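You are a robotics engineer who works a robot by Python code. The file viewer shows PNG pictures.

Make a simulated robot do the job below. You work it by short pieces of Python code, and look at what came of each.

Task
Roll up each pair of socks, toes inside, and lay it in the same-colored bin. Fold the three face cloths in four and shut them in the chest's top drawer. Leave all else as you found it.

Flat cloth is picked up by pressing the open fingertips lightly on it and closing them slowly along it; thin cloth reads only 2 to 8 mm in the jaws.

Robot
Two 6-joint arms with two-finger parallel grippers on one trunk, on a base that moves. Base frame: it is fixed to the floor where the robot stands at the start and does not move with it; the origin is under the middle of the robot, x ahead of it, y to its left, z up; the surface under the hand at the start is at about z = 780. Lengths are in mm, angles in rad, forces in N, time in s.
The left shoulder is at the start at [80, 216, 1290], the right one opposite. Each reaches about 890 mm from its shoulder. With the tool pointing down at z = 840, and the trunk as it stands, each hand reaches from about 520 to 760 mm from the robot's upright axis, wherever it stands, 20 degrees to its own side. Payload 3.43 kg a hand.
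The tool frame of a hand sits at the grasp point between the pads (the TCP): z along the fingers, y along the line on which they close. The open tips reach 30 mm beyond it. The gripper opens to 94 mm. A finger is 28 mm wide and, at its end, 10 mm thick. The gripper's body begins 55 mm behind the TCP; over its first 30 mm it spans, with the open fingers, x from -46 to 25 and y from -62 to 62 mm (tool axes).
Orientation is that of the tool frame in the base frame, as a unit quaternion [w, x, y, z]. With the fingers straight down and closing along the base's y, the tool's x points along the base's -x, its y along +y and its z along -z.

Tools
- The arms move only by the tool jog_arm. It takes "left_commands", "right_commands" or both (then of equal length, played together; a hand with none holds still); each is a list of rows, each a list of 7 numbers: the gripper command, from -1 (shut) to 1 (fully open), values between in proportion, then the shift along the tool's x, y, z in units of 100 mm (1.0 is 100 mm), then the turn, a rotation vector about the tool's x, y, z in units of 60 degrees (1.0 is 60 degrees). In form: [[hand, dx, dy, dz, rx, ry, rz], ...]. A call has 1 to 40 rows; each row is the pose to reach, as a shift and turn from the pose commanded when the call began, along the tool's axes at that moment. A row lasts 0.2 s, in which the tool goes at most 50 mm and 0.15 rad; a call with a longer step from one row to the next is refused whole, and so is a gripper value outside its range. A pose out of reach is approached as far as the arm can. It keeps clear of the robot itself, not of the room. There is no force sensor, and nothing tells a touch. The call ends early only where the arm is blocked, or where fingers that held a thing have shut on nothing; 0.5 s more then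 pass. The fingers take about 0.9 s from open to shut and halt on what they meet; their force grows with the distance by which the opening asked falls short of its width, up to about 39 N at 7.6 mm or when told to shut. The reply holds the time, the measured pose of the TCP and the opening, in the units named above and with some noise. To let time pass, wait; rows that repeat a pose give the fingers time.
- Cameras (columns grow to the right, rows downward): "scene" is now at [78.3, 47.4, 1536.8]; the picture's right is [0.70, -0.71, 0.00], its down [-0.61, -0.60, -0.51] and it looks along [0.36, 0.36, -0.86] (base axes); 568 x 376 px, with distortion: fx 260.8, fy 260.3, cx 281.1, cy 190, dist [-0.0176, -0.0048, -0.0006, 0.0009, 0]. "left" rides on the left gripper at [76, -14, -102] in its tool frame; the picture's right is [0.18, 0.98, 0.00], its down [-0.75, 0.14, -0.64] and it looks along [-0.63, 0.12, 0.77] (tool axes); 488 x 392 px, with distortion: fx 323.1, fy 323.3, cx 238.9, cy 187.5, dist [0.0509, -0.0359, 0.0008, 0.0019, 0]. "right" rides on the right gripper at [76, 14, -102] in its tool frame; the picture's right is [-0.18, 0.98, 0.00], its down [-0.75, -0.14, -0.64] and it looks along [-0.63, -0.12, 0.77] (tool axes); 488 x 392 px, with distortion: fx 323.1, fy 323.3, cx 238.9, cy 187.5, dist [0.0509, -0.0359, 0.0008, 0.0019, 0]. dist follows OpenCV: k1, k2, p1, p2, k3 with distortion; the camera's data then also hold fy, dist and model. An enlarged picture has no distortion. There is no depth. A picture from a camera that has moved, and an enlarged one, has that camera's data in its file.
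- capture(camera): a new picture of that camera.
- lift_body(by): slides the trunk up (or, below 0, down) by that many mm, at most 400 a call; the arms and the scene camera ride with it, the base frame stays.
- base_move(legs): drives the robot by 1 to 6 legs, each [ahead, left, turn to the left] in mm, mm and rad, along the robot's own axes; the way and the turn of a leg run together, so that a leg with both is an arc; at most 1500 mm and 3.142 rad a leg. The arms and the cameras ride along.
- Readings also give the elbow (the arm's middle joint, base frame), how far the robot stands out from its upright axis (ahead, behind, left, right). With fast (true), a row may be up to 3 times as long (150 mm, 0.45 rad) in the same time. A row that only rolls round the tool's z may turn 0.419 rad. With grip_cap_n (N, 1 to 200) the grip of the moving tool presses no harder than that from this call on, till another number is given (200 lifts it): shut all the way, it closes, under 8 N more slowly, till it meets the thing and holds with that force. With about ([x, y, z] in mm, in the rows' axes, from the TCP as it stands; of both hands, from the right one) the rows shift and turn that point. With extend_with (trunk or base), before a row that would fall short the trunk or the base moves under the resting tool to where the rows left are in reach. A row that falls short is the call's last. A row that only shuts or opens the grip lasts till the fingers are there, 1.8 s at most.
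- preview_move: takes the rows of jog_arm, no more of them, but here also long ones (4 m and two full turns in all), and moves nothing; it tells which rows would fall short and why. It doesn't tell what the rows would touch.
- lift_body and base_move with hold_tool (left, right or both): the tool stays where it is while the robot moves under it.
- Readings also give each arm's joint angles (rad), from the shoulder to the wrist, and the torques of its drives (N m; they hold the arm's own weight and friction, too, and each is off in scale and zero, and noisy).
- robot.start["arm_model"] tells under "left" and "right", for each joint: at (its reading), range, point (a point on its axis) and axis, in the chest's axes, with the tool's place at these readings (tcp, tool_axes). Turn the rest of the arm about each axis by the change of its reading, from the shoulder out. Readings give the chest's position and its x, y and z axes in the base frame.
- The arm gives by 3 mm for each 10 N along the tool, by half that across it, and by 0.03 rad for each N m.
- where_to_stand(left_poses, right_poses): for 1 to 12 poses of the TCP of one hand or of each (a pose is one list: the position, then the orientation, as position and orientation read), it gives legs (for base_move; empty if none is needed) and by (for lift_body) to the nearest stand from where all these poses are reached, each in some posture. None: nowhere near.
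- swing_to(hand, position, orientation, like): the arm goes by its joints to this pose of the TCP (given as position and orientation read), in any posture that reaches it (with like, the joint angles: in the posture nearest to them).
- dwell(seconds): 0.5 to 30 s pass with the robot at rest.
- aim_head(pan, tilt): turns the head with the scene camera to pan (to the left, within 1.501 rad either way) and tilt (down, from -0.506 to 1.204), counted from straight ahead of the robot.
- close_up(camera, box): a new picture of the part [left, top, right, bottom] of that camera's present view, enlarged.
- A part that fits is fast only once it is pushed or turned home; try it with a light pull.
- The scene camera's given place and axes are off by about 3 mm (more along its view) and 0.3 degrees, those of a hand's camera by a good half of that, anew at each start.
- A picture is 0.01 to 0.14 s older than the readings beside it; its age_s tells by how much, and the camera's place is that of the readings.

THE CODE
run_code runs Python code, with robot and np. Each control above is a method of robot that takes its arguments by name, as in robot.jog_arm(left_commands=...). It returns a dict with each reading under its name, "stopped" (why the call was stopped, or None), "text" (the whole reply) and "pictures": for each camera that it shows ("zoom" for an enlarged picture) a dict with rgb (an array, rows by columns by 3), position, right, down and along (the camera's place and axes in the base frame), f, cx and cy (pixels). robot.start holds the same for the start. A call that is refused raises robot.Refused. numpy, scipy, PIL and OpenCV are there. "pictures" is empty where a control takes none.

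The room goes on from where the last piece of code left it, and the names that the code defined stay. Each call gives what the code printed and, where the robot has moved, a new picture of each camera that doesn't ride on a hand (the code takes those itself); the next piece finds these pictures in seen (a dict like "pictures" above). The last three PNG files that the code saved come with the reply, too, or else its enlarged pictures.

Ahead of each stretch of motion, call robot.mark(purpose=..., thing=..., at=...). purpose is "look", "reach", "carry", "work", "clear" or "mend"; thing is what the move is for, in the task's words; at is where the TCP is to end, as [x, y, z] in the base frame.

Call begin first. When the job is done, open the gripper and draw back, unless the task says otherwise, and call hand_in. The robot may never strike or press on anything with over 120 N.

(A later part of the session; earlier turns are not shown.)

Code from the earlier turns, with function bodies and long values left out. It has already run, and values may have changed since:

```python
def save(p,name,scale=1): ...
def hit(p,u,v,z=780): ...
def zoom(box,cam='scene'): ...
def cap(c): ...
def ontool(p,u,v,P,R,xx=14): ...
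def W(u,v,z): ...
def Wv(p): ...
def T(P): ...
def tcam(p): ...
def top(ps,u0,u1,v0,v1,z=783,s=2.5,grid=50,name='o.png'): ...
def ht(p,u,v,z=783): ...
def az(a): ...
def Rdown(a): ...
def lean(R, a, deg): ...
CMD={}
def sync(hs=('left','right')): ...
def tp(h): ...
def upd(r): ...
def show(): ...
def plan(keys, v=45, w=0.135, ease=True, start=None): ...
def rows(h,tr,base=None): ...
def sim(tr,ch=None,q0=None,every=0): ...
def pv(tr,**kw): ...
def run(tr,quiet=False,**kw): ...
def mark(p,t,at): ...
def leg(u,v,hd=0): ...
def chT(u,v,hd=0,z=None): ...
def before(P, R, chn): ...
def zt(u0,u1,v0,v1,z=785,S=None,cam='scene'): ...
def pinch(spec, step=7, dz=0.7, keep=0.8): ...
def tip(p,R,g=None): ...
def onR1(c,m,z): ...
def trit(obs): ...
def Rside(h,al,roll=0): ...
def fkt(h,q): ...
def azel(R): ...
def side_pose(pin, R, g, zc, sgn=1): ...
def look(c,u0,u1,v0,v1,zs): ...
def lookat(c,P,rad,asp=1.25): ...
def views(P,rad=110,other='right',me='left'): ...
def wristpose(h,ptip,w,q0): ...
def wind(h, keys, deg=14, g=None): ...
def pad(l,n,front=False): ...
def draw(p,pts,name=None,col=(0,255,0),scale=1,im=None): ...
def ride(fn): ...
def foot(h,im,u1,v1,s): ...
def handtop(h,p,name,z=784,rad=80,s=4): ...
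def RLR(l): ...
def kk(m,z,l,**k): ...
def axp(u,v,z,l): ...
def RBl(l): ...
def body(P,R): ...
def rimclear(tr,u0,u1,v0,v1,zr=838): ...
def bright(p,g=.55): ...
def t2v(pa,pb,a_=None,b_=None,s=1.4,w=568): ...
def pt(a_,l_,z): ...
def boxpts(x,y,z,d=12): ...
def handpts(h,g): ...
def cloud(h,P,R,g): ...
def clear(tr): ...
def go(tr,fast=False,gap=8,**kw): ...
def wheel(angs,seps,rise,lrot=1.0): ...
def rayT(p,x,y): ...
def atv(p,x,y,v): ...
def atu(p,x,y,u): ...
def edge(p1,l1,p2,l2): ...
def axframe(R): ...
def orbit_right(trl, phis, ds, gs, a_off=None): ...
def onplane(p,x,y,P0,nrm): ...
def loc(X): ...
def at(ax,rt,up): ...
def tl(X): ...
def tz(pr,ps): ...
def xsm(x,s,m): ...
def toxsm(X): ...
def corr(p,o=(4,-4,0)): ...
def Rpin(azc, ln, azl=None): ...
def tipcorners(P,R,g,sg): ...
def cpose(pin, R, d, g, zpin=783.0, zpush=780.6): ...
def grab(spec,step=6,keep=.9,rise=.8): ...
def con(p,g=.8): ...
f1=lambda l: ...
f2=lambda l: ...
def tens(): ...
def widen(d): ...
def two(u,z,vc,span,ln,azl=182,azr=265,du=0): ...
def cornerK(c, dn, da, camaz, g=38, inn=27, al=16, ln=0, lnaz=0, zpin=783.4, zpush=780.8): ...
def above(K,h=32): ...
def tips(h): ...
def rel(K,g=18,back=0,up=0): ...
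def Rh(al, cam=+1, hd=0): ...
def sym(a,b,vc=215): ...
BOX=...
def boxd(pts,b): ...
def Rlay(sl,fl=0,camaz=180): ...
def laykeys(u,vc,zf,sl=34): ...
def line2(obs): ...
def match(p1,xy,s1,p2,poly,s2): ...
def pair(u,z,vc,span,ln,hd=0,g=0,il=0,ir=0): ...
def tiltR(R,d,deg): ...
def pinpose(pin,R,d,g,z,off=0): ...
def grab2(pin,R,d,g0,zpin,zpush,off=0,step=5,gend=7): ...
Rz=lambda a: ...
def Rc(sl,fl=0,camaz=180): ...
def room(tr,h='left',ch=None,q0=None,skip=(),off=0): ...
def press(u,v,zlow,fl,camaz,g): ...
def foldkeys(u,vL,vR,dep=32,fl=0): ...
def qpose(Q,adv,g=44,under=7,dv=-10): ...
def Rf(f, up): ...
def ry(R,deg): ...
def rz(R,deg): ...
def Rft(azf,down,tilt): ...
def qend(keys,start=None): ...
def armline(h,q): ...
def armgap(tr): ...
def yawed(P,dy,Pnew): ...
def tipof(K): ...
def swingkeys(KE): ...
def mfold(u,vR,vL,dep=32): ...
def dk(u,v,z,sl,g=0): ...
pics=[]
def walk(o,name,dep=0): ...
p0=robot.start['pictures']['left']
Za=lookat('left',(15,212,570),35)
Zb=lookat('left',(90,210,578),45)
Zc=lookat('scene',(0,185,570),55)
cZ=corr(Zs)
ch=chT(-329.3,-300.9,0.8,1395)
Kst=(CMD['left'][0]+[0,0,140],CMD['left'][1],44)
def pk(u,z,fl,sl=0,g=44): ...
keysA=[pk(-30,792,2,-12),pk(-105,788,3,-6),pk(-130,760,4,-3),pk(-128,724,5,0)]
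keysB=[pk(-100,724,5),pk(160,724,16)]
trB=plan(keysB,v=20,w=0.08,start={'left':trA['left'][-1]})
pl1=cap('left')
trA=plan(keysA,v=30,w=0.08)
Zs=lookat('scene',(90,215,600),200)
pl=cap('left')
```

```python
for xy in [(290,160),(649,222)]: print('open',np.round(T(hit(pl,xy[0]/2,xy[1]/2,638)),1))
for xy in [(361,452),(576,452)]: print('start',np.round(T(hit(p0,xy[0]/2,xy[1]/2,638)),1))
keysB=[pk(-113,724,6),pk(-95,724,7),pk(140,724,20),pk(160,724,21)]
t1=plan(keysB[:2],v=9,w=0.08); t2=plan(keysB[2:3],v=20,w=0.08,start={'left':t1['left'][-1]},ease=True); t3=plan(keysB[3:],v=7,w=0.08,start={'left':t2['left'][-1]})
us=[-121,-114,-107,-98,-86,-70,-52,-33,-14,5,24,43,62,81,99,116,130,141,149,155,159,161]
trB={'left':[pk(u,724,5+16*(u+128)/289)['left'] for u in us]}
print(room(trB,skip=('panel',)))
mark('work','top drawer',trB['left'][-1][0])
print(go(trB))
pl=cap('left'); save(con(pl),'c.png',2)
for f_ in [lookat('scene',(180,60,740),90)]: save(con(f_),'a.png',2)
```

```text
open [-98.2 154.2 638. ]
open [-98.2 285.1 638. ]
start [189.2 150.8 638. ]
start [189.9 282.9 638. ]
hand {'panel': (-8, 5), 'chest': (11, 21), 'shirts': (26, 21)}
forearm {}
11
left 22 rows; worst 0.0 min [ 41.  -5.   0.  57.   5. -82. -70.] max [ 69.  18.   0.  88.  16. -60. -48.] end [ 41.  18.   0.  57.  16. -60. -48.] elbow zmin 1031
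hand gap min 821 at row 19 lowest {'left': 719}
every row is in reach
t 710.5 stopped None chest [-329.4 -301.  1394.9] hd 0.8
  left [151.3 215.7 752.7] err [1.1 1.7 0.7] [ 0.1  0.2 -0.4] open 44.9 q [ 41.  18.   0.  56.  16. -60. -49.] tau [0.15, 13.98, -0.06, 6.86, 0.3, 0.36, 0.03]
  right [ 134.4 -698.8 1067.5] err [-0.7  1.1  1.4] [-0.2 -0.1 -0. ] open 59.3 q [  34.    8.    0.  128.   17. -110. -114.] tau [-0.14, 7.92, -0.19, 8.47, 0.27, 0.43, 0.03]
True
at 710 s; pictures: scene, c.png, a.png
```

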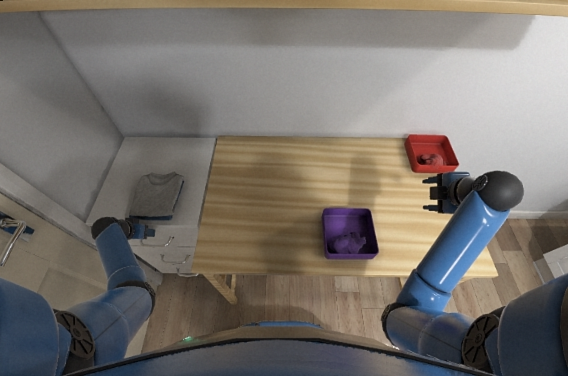

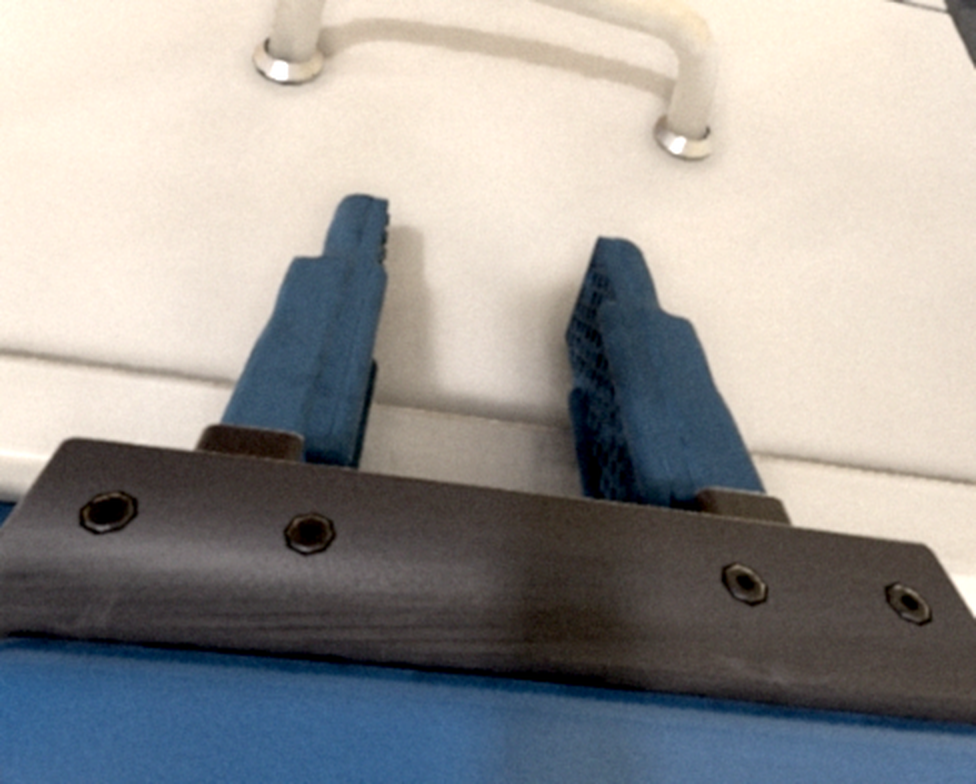

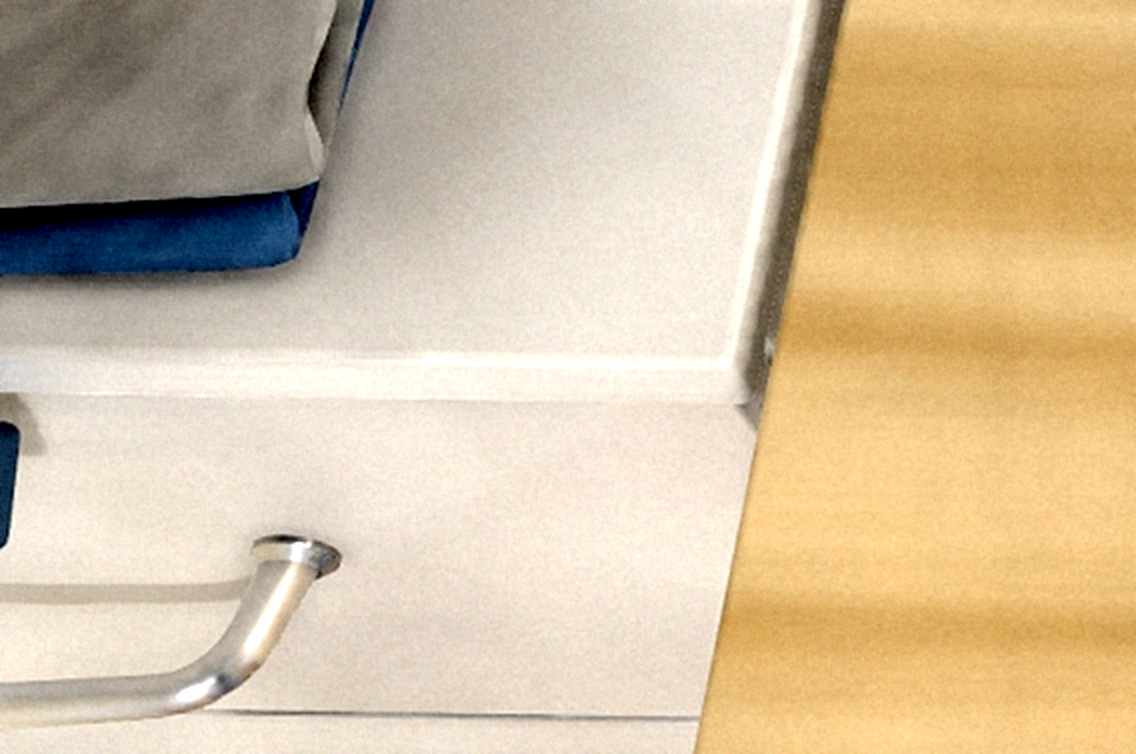

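```python
for xy in [(289,62),(684,138)]: print('now',np.round(T(hit(pl,xy[0]/2,xy[1]/2,638)),1))
Zs=lookat('scene',(180,150,560),150); save(con(Zs),'a.png',2)
Zt=lookat('scene',(183,120,540),40); save(con(Zt),'b.png',2)
Zl=zoom([400,0,488,70],'left'); save(con(Zl),'c.png',2)
```

```text
now [184.5 152.5 638. ]
now [185.1 284.5 638. ]
at 710 s; pictures: a.png, b.png, c.png
```

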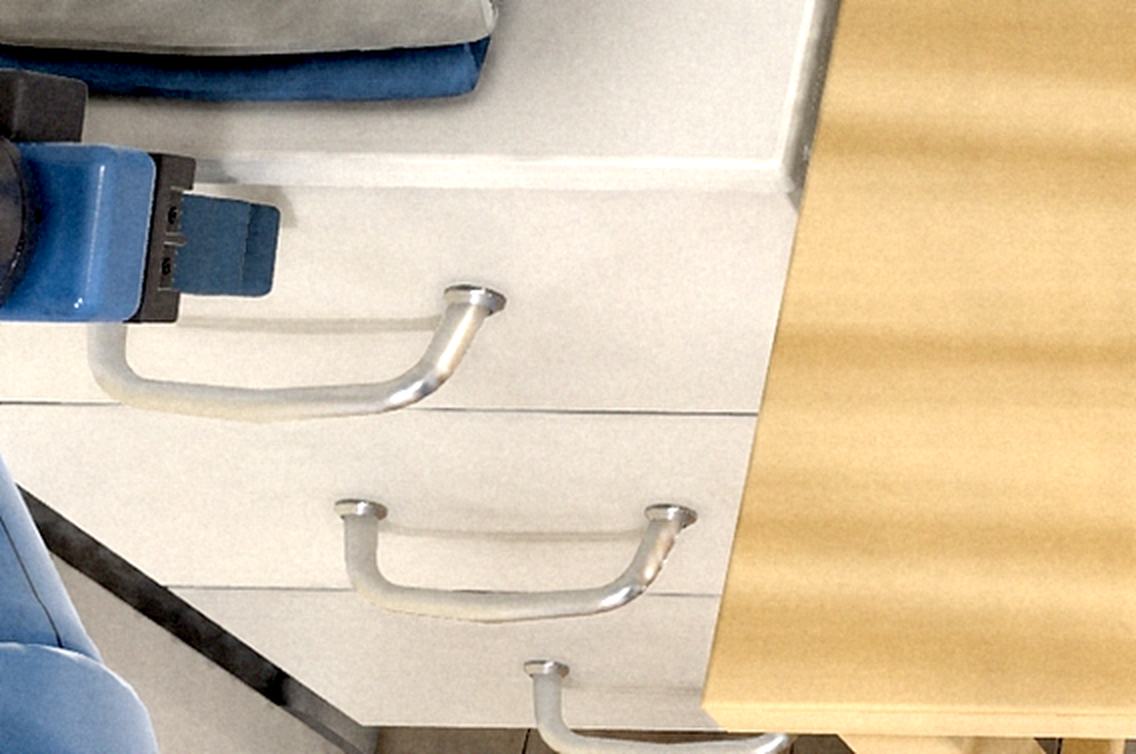

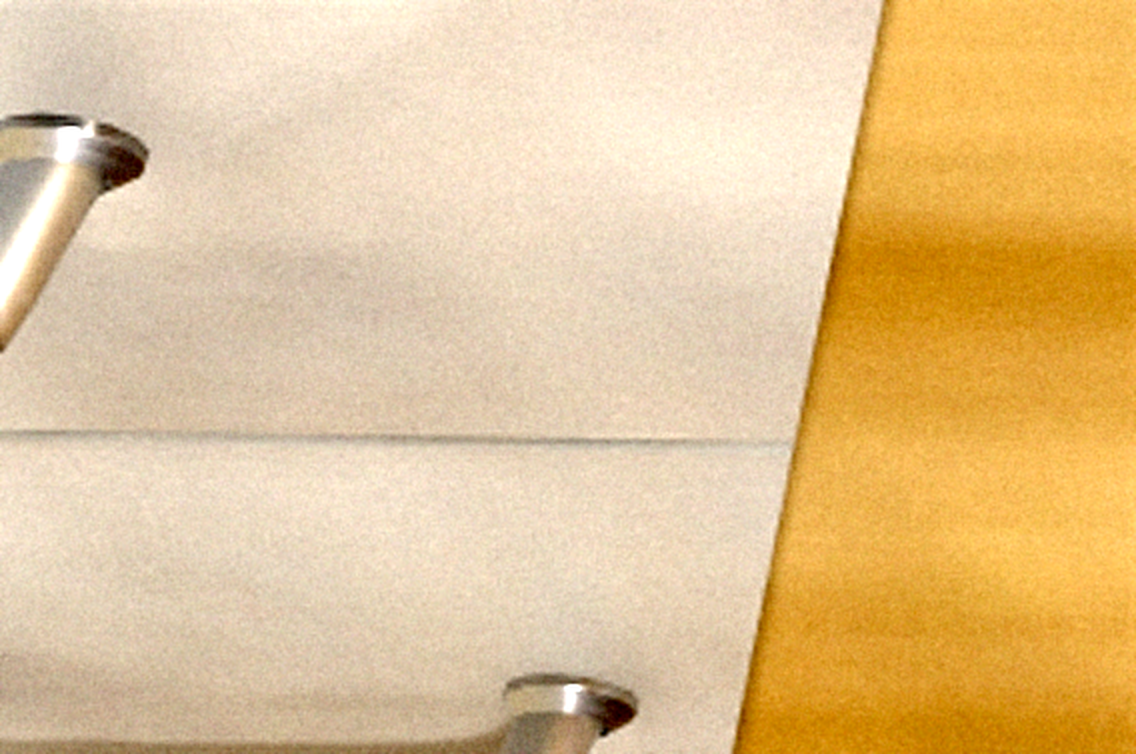

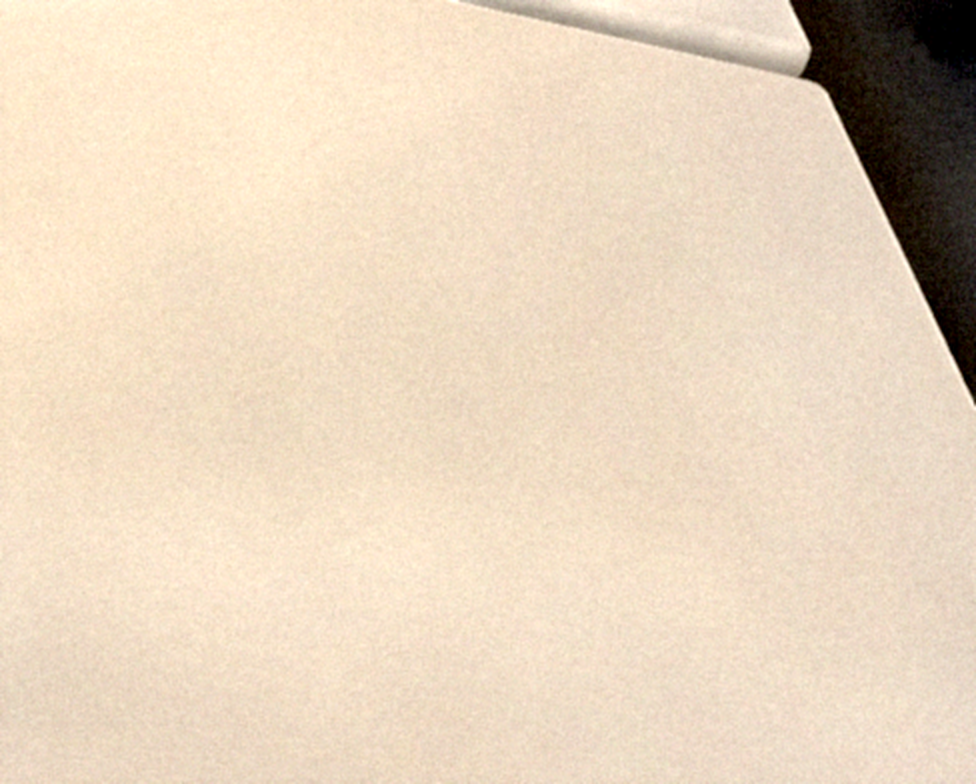

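```python
keys=[{'left':tip((110,212,752),Rc(0,21,180),60),'right':(CMD['right'][0],CMD['right'][1],70)},{'left':tip((20,190,860),Rc(0,18,180),94),'right':(CMD['right'][0],CMD['right'][1],94)}]
tr=plan(keys,v=30,w=0.08)
mark('clear','top drawer',tr['left'][-1][0])
print(go(tr))
Zp=lookat('scene',(136,-525,800),100); Zr_=lookat('scene',(520,-920,800),110)
save(con(Zp),'a.png',2); save(con(Zr_),'b.png',2)
Zd=lookat('scene',(200,150,680),260); save(con(Zd),'c.png',2)
```

```text
left 8 rows; worst 0.0 min [ 42.  -2.   0.  62.  15. -95. -52.] max [ 53.  16.   0. 108.  16. -62. -49.] end [ 53.  -2.   0. 108.  15. -95. -51.] elbow zmin 1032
right 8 rows; worst 0.0 min [  34.    8.    0.  128.   17. -109. -114.] max [  34.    8.    0.  128.   17. -109. -114.] end [  34.    8.    0.  128.   17. -109. -114.] elbow zmin 1041
hand gap min 779 at row 7 lowest {'left': 725, 'right': 1012}
every row is in reach
t 712.5 stopped None chest [-329.3 -301.  1394.9] hd 0.8
  left [ 11.2 191.6 889.1] err [0.4 1.6 0.6] [ 0.1  0.2 -0.1] open 94.0 q [ 53.  -2.   0. 108.  14. -95. -51.] tau [0.0, 8.42, 0.02, 7.36, 0.28, 0.18, 0.08]
  right [ 134.9 -699.3 1067.1] err [-0.2  0.6  1. ] [-0.2 -0.4 -0. ] open 94.0 q [  34.    8.    0.  128.   17. -109. -114.] tau [0.11, 8.05, -0.06, 8.58, 0.27, 0.4, 0.02]
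True
at 712 s; pictures: scene, a.png, b.png, c.png
```

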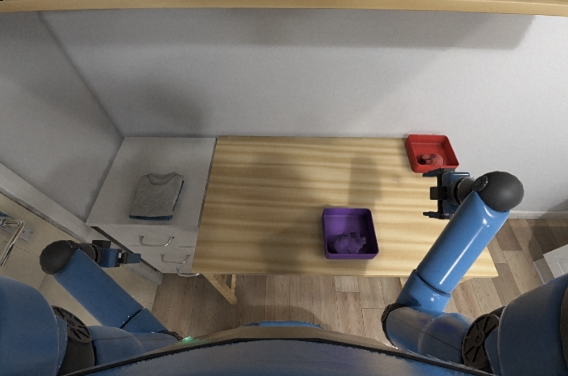

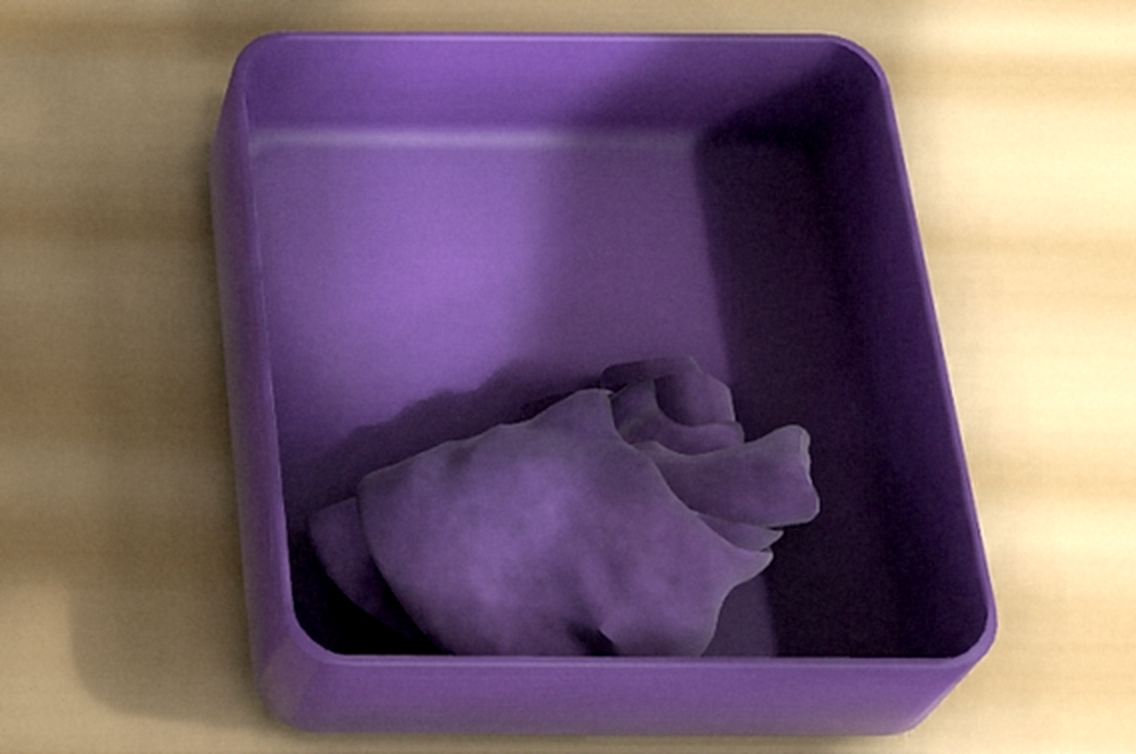

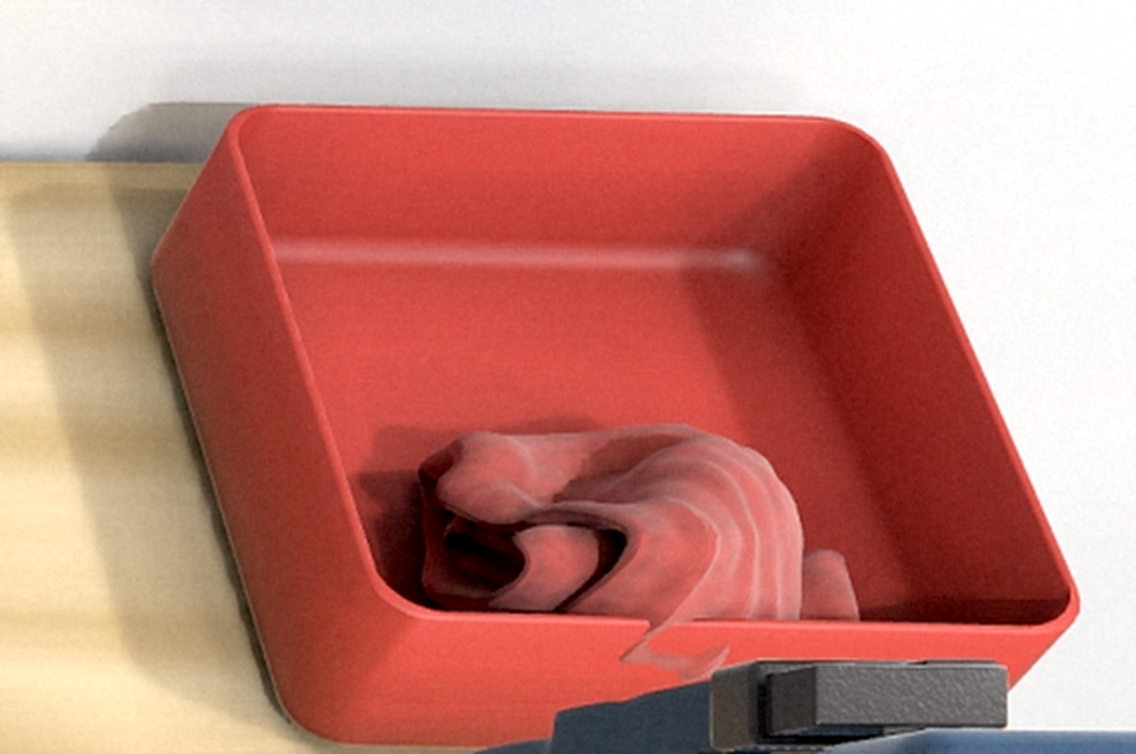

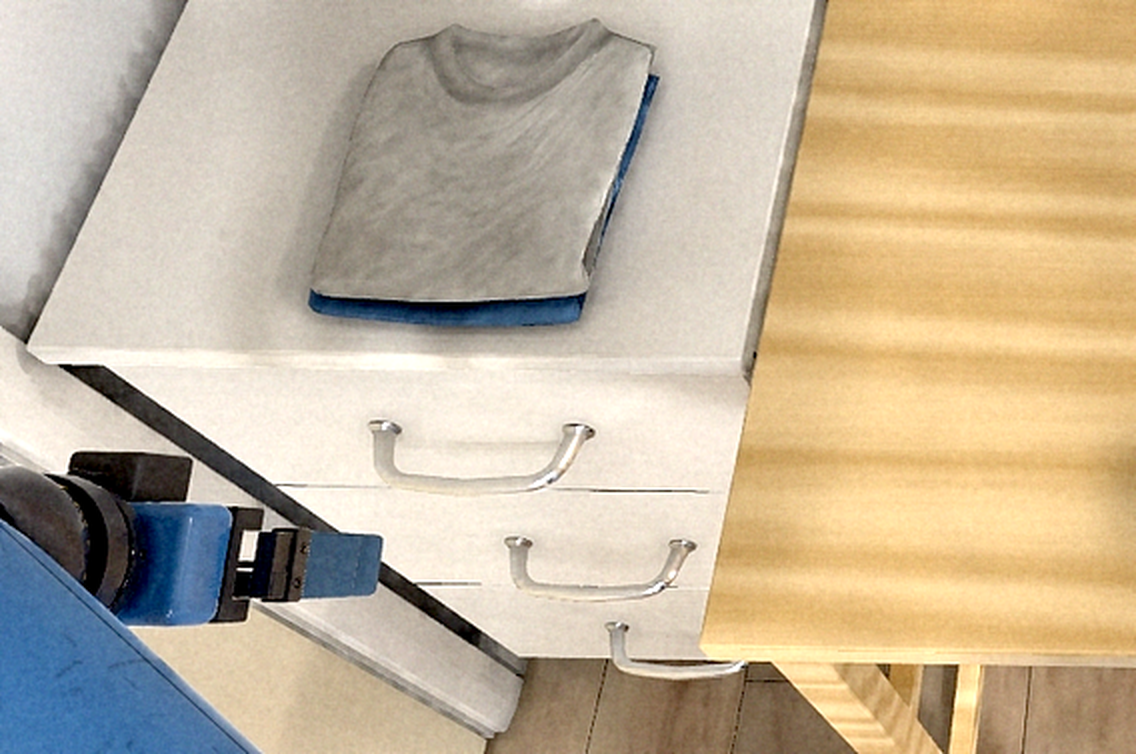

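```python
Pq=ht(Zr_,680/2,640/2,837) if False else T(hit(Zr_,680/2,640/2,837)); print(Pq)
Zq=lookat('scene',Pq,45); save(con(Zq),'a.png',2)
print([ (n,np.round(T(p['position'])).tolist()) for n,p in pics if np.linalg.norm(T(p['position'])[:2]-np.array([480,-880]))<330][:20])
for xy in [(245,108),(860,125),(1075,615),(400,610)]: print(np.round(T(hit(corr(Zr_),xy[0]/2,xy[1]/2,837))))
```

```text
[ 405.7 -896.4  837. ]
[('V[1]', [313.0, -622.0, 988.0]), ('c', [351.0, -932.0, 1176.0]), ('Vr[1]', [356.0, -1040.0, 1008.0]), ('z2', [202.0, -794.0, 1355.0]), ('rc', [433.0, -792.0, 1028.0]), ('r2', [249.0, -857.0, 1008.0]), ('r3', [496.0, -1003.0, 942.0]), ('rz0', [282.0, -942.0, 1146.0]), ('rz2', [282.0, -942.0, 1146.0]), ('rz3', [282.0, -942.0, 1145.0])]
[ 582. -841.  837.]
[ 578. -998.  837.]
[ 419. -996.  837.]
[ 418. -837.  837.]
at 712 s; pictures: a.png
```

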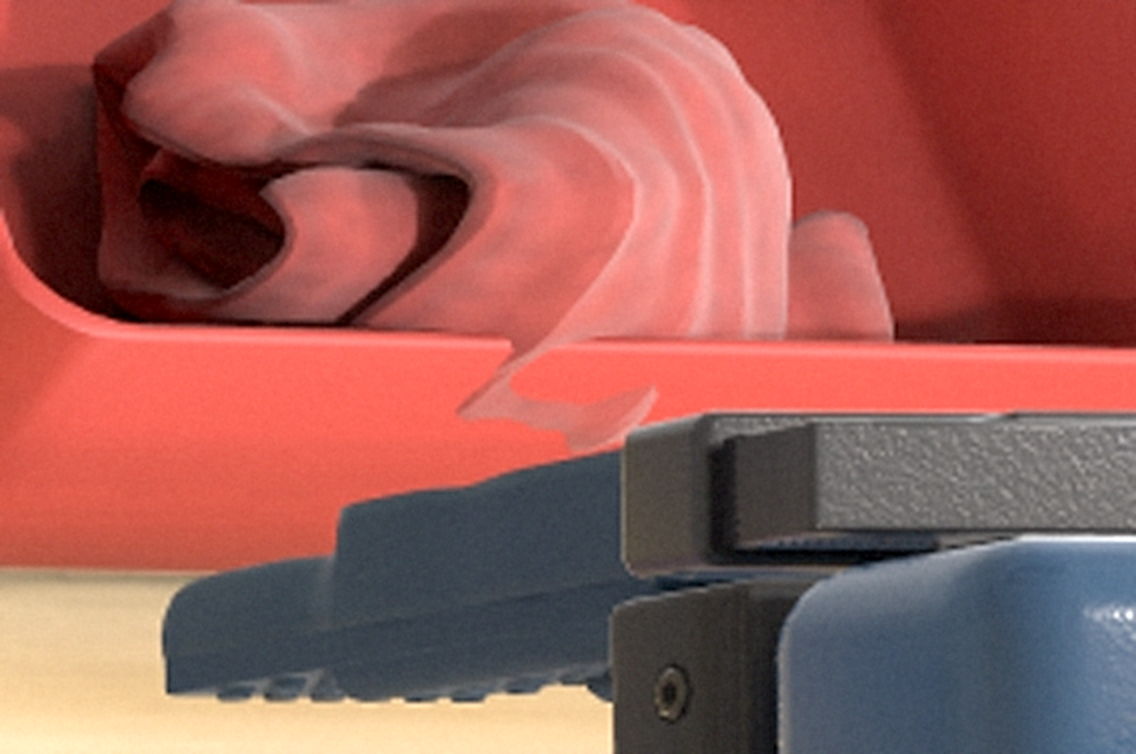

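```python
cand=[(n,p) for n,p in pics if np.linalg.norm(T(p['position'])[:2]-np.array([480,-880]))<330]
import PIL.Image as I, PIL.ImageDraw as ID
tiles=[]
for n,p in cand:
    im=I.fromarray(np.asarray(p['rgb']).astype('uint8')).resize((390,312)); ID.Draw(im).text((5,5),n,fill=(255,255,0)); tiles.append(im)
Wd=4; Ht=(len(tiles)+Wd-1)//Wd; M=I.new('RGB',(390*Wd,312*Ht))
for i,t in enumerate(tiles): M.paste(t,(390*(i%Wd),312*(i//Wd)))
M.save('a.png')
sc=[(n,p) for n,p in pics if T(p['position'])[2]>1400 and p['f']<300]
print([(n,np.round(T(p['position'])).tolist()) for n,p in sc])
```

```text
[('seen.scene', [-230.0, -299.0, 1649.0]), ('PA', [-296.0, -159.0, 1543.0]), ('ST.r.pictures.scene', [-302.0, -84.0, 1537.0]), ('S', [-229.0, -299.0, 1649.0]), ('S1', [-232.0, -241.0, 1619.0]), ('ps', [-229.0, -299.0, 1649.0]), ('start.pictures.scene', [-302.0, -84.0, 1537.0])]
at 712 s; pictures: a.png
```

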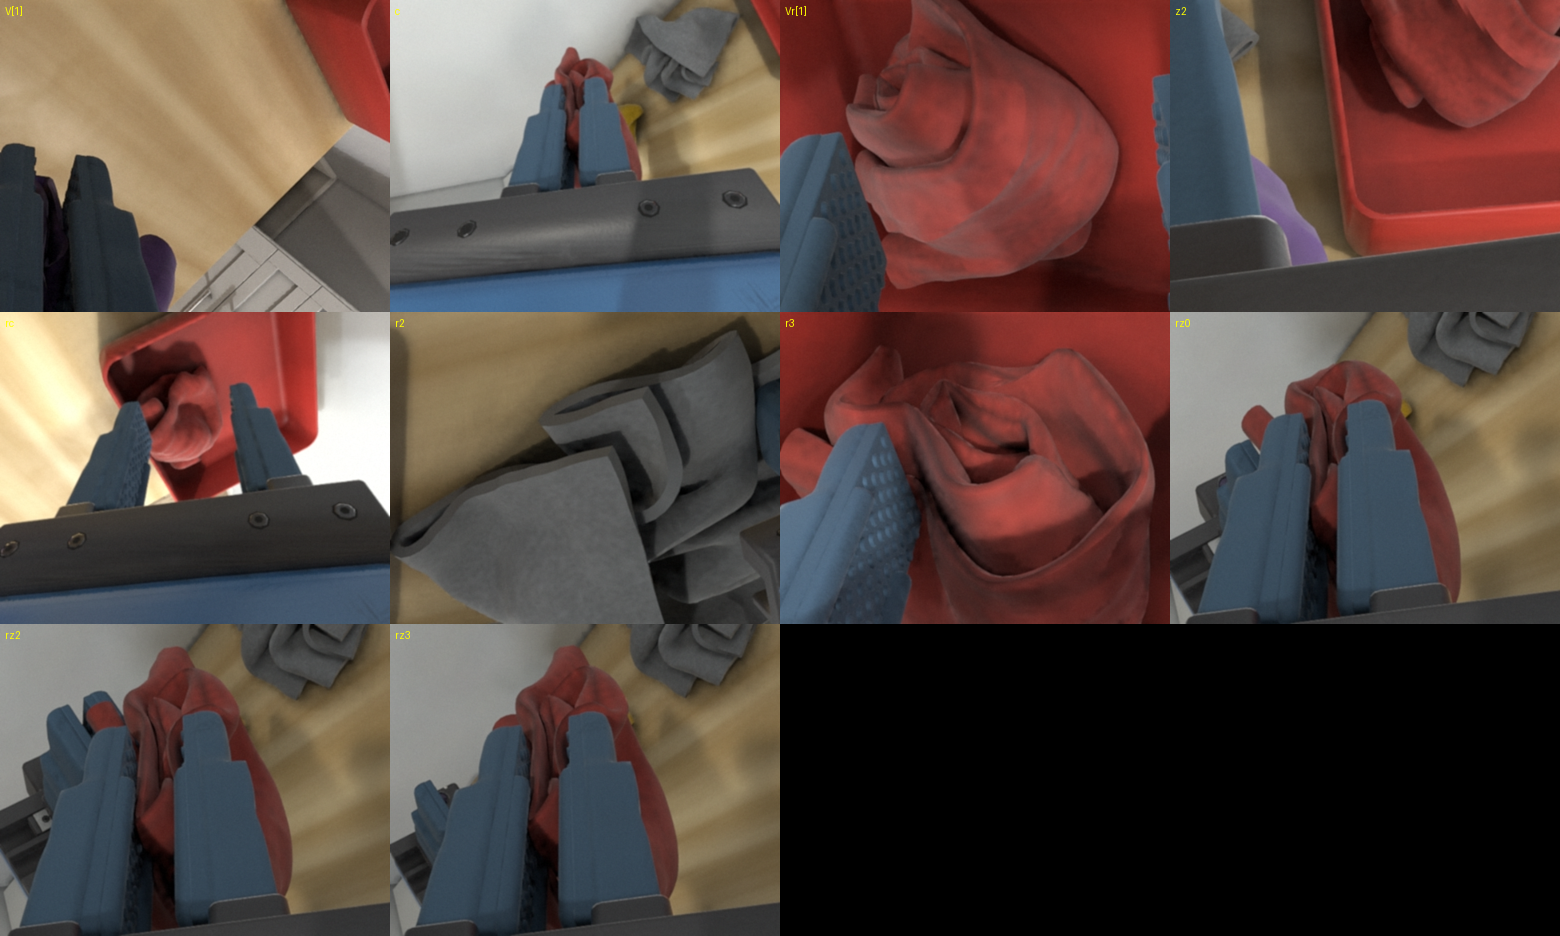

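Request:
hand_in()

```text
Handed in.
```

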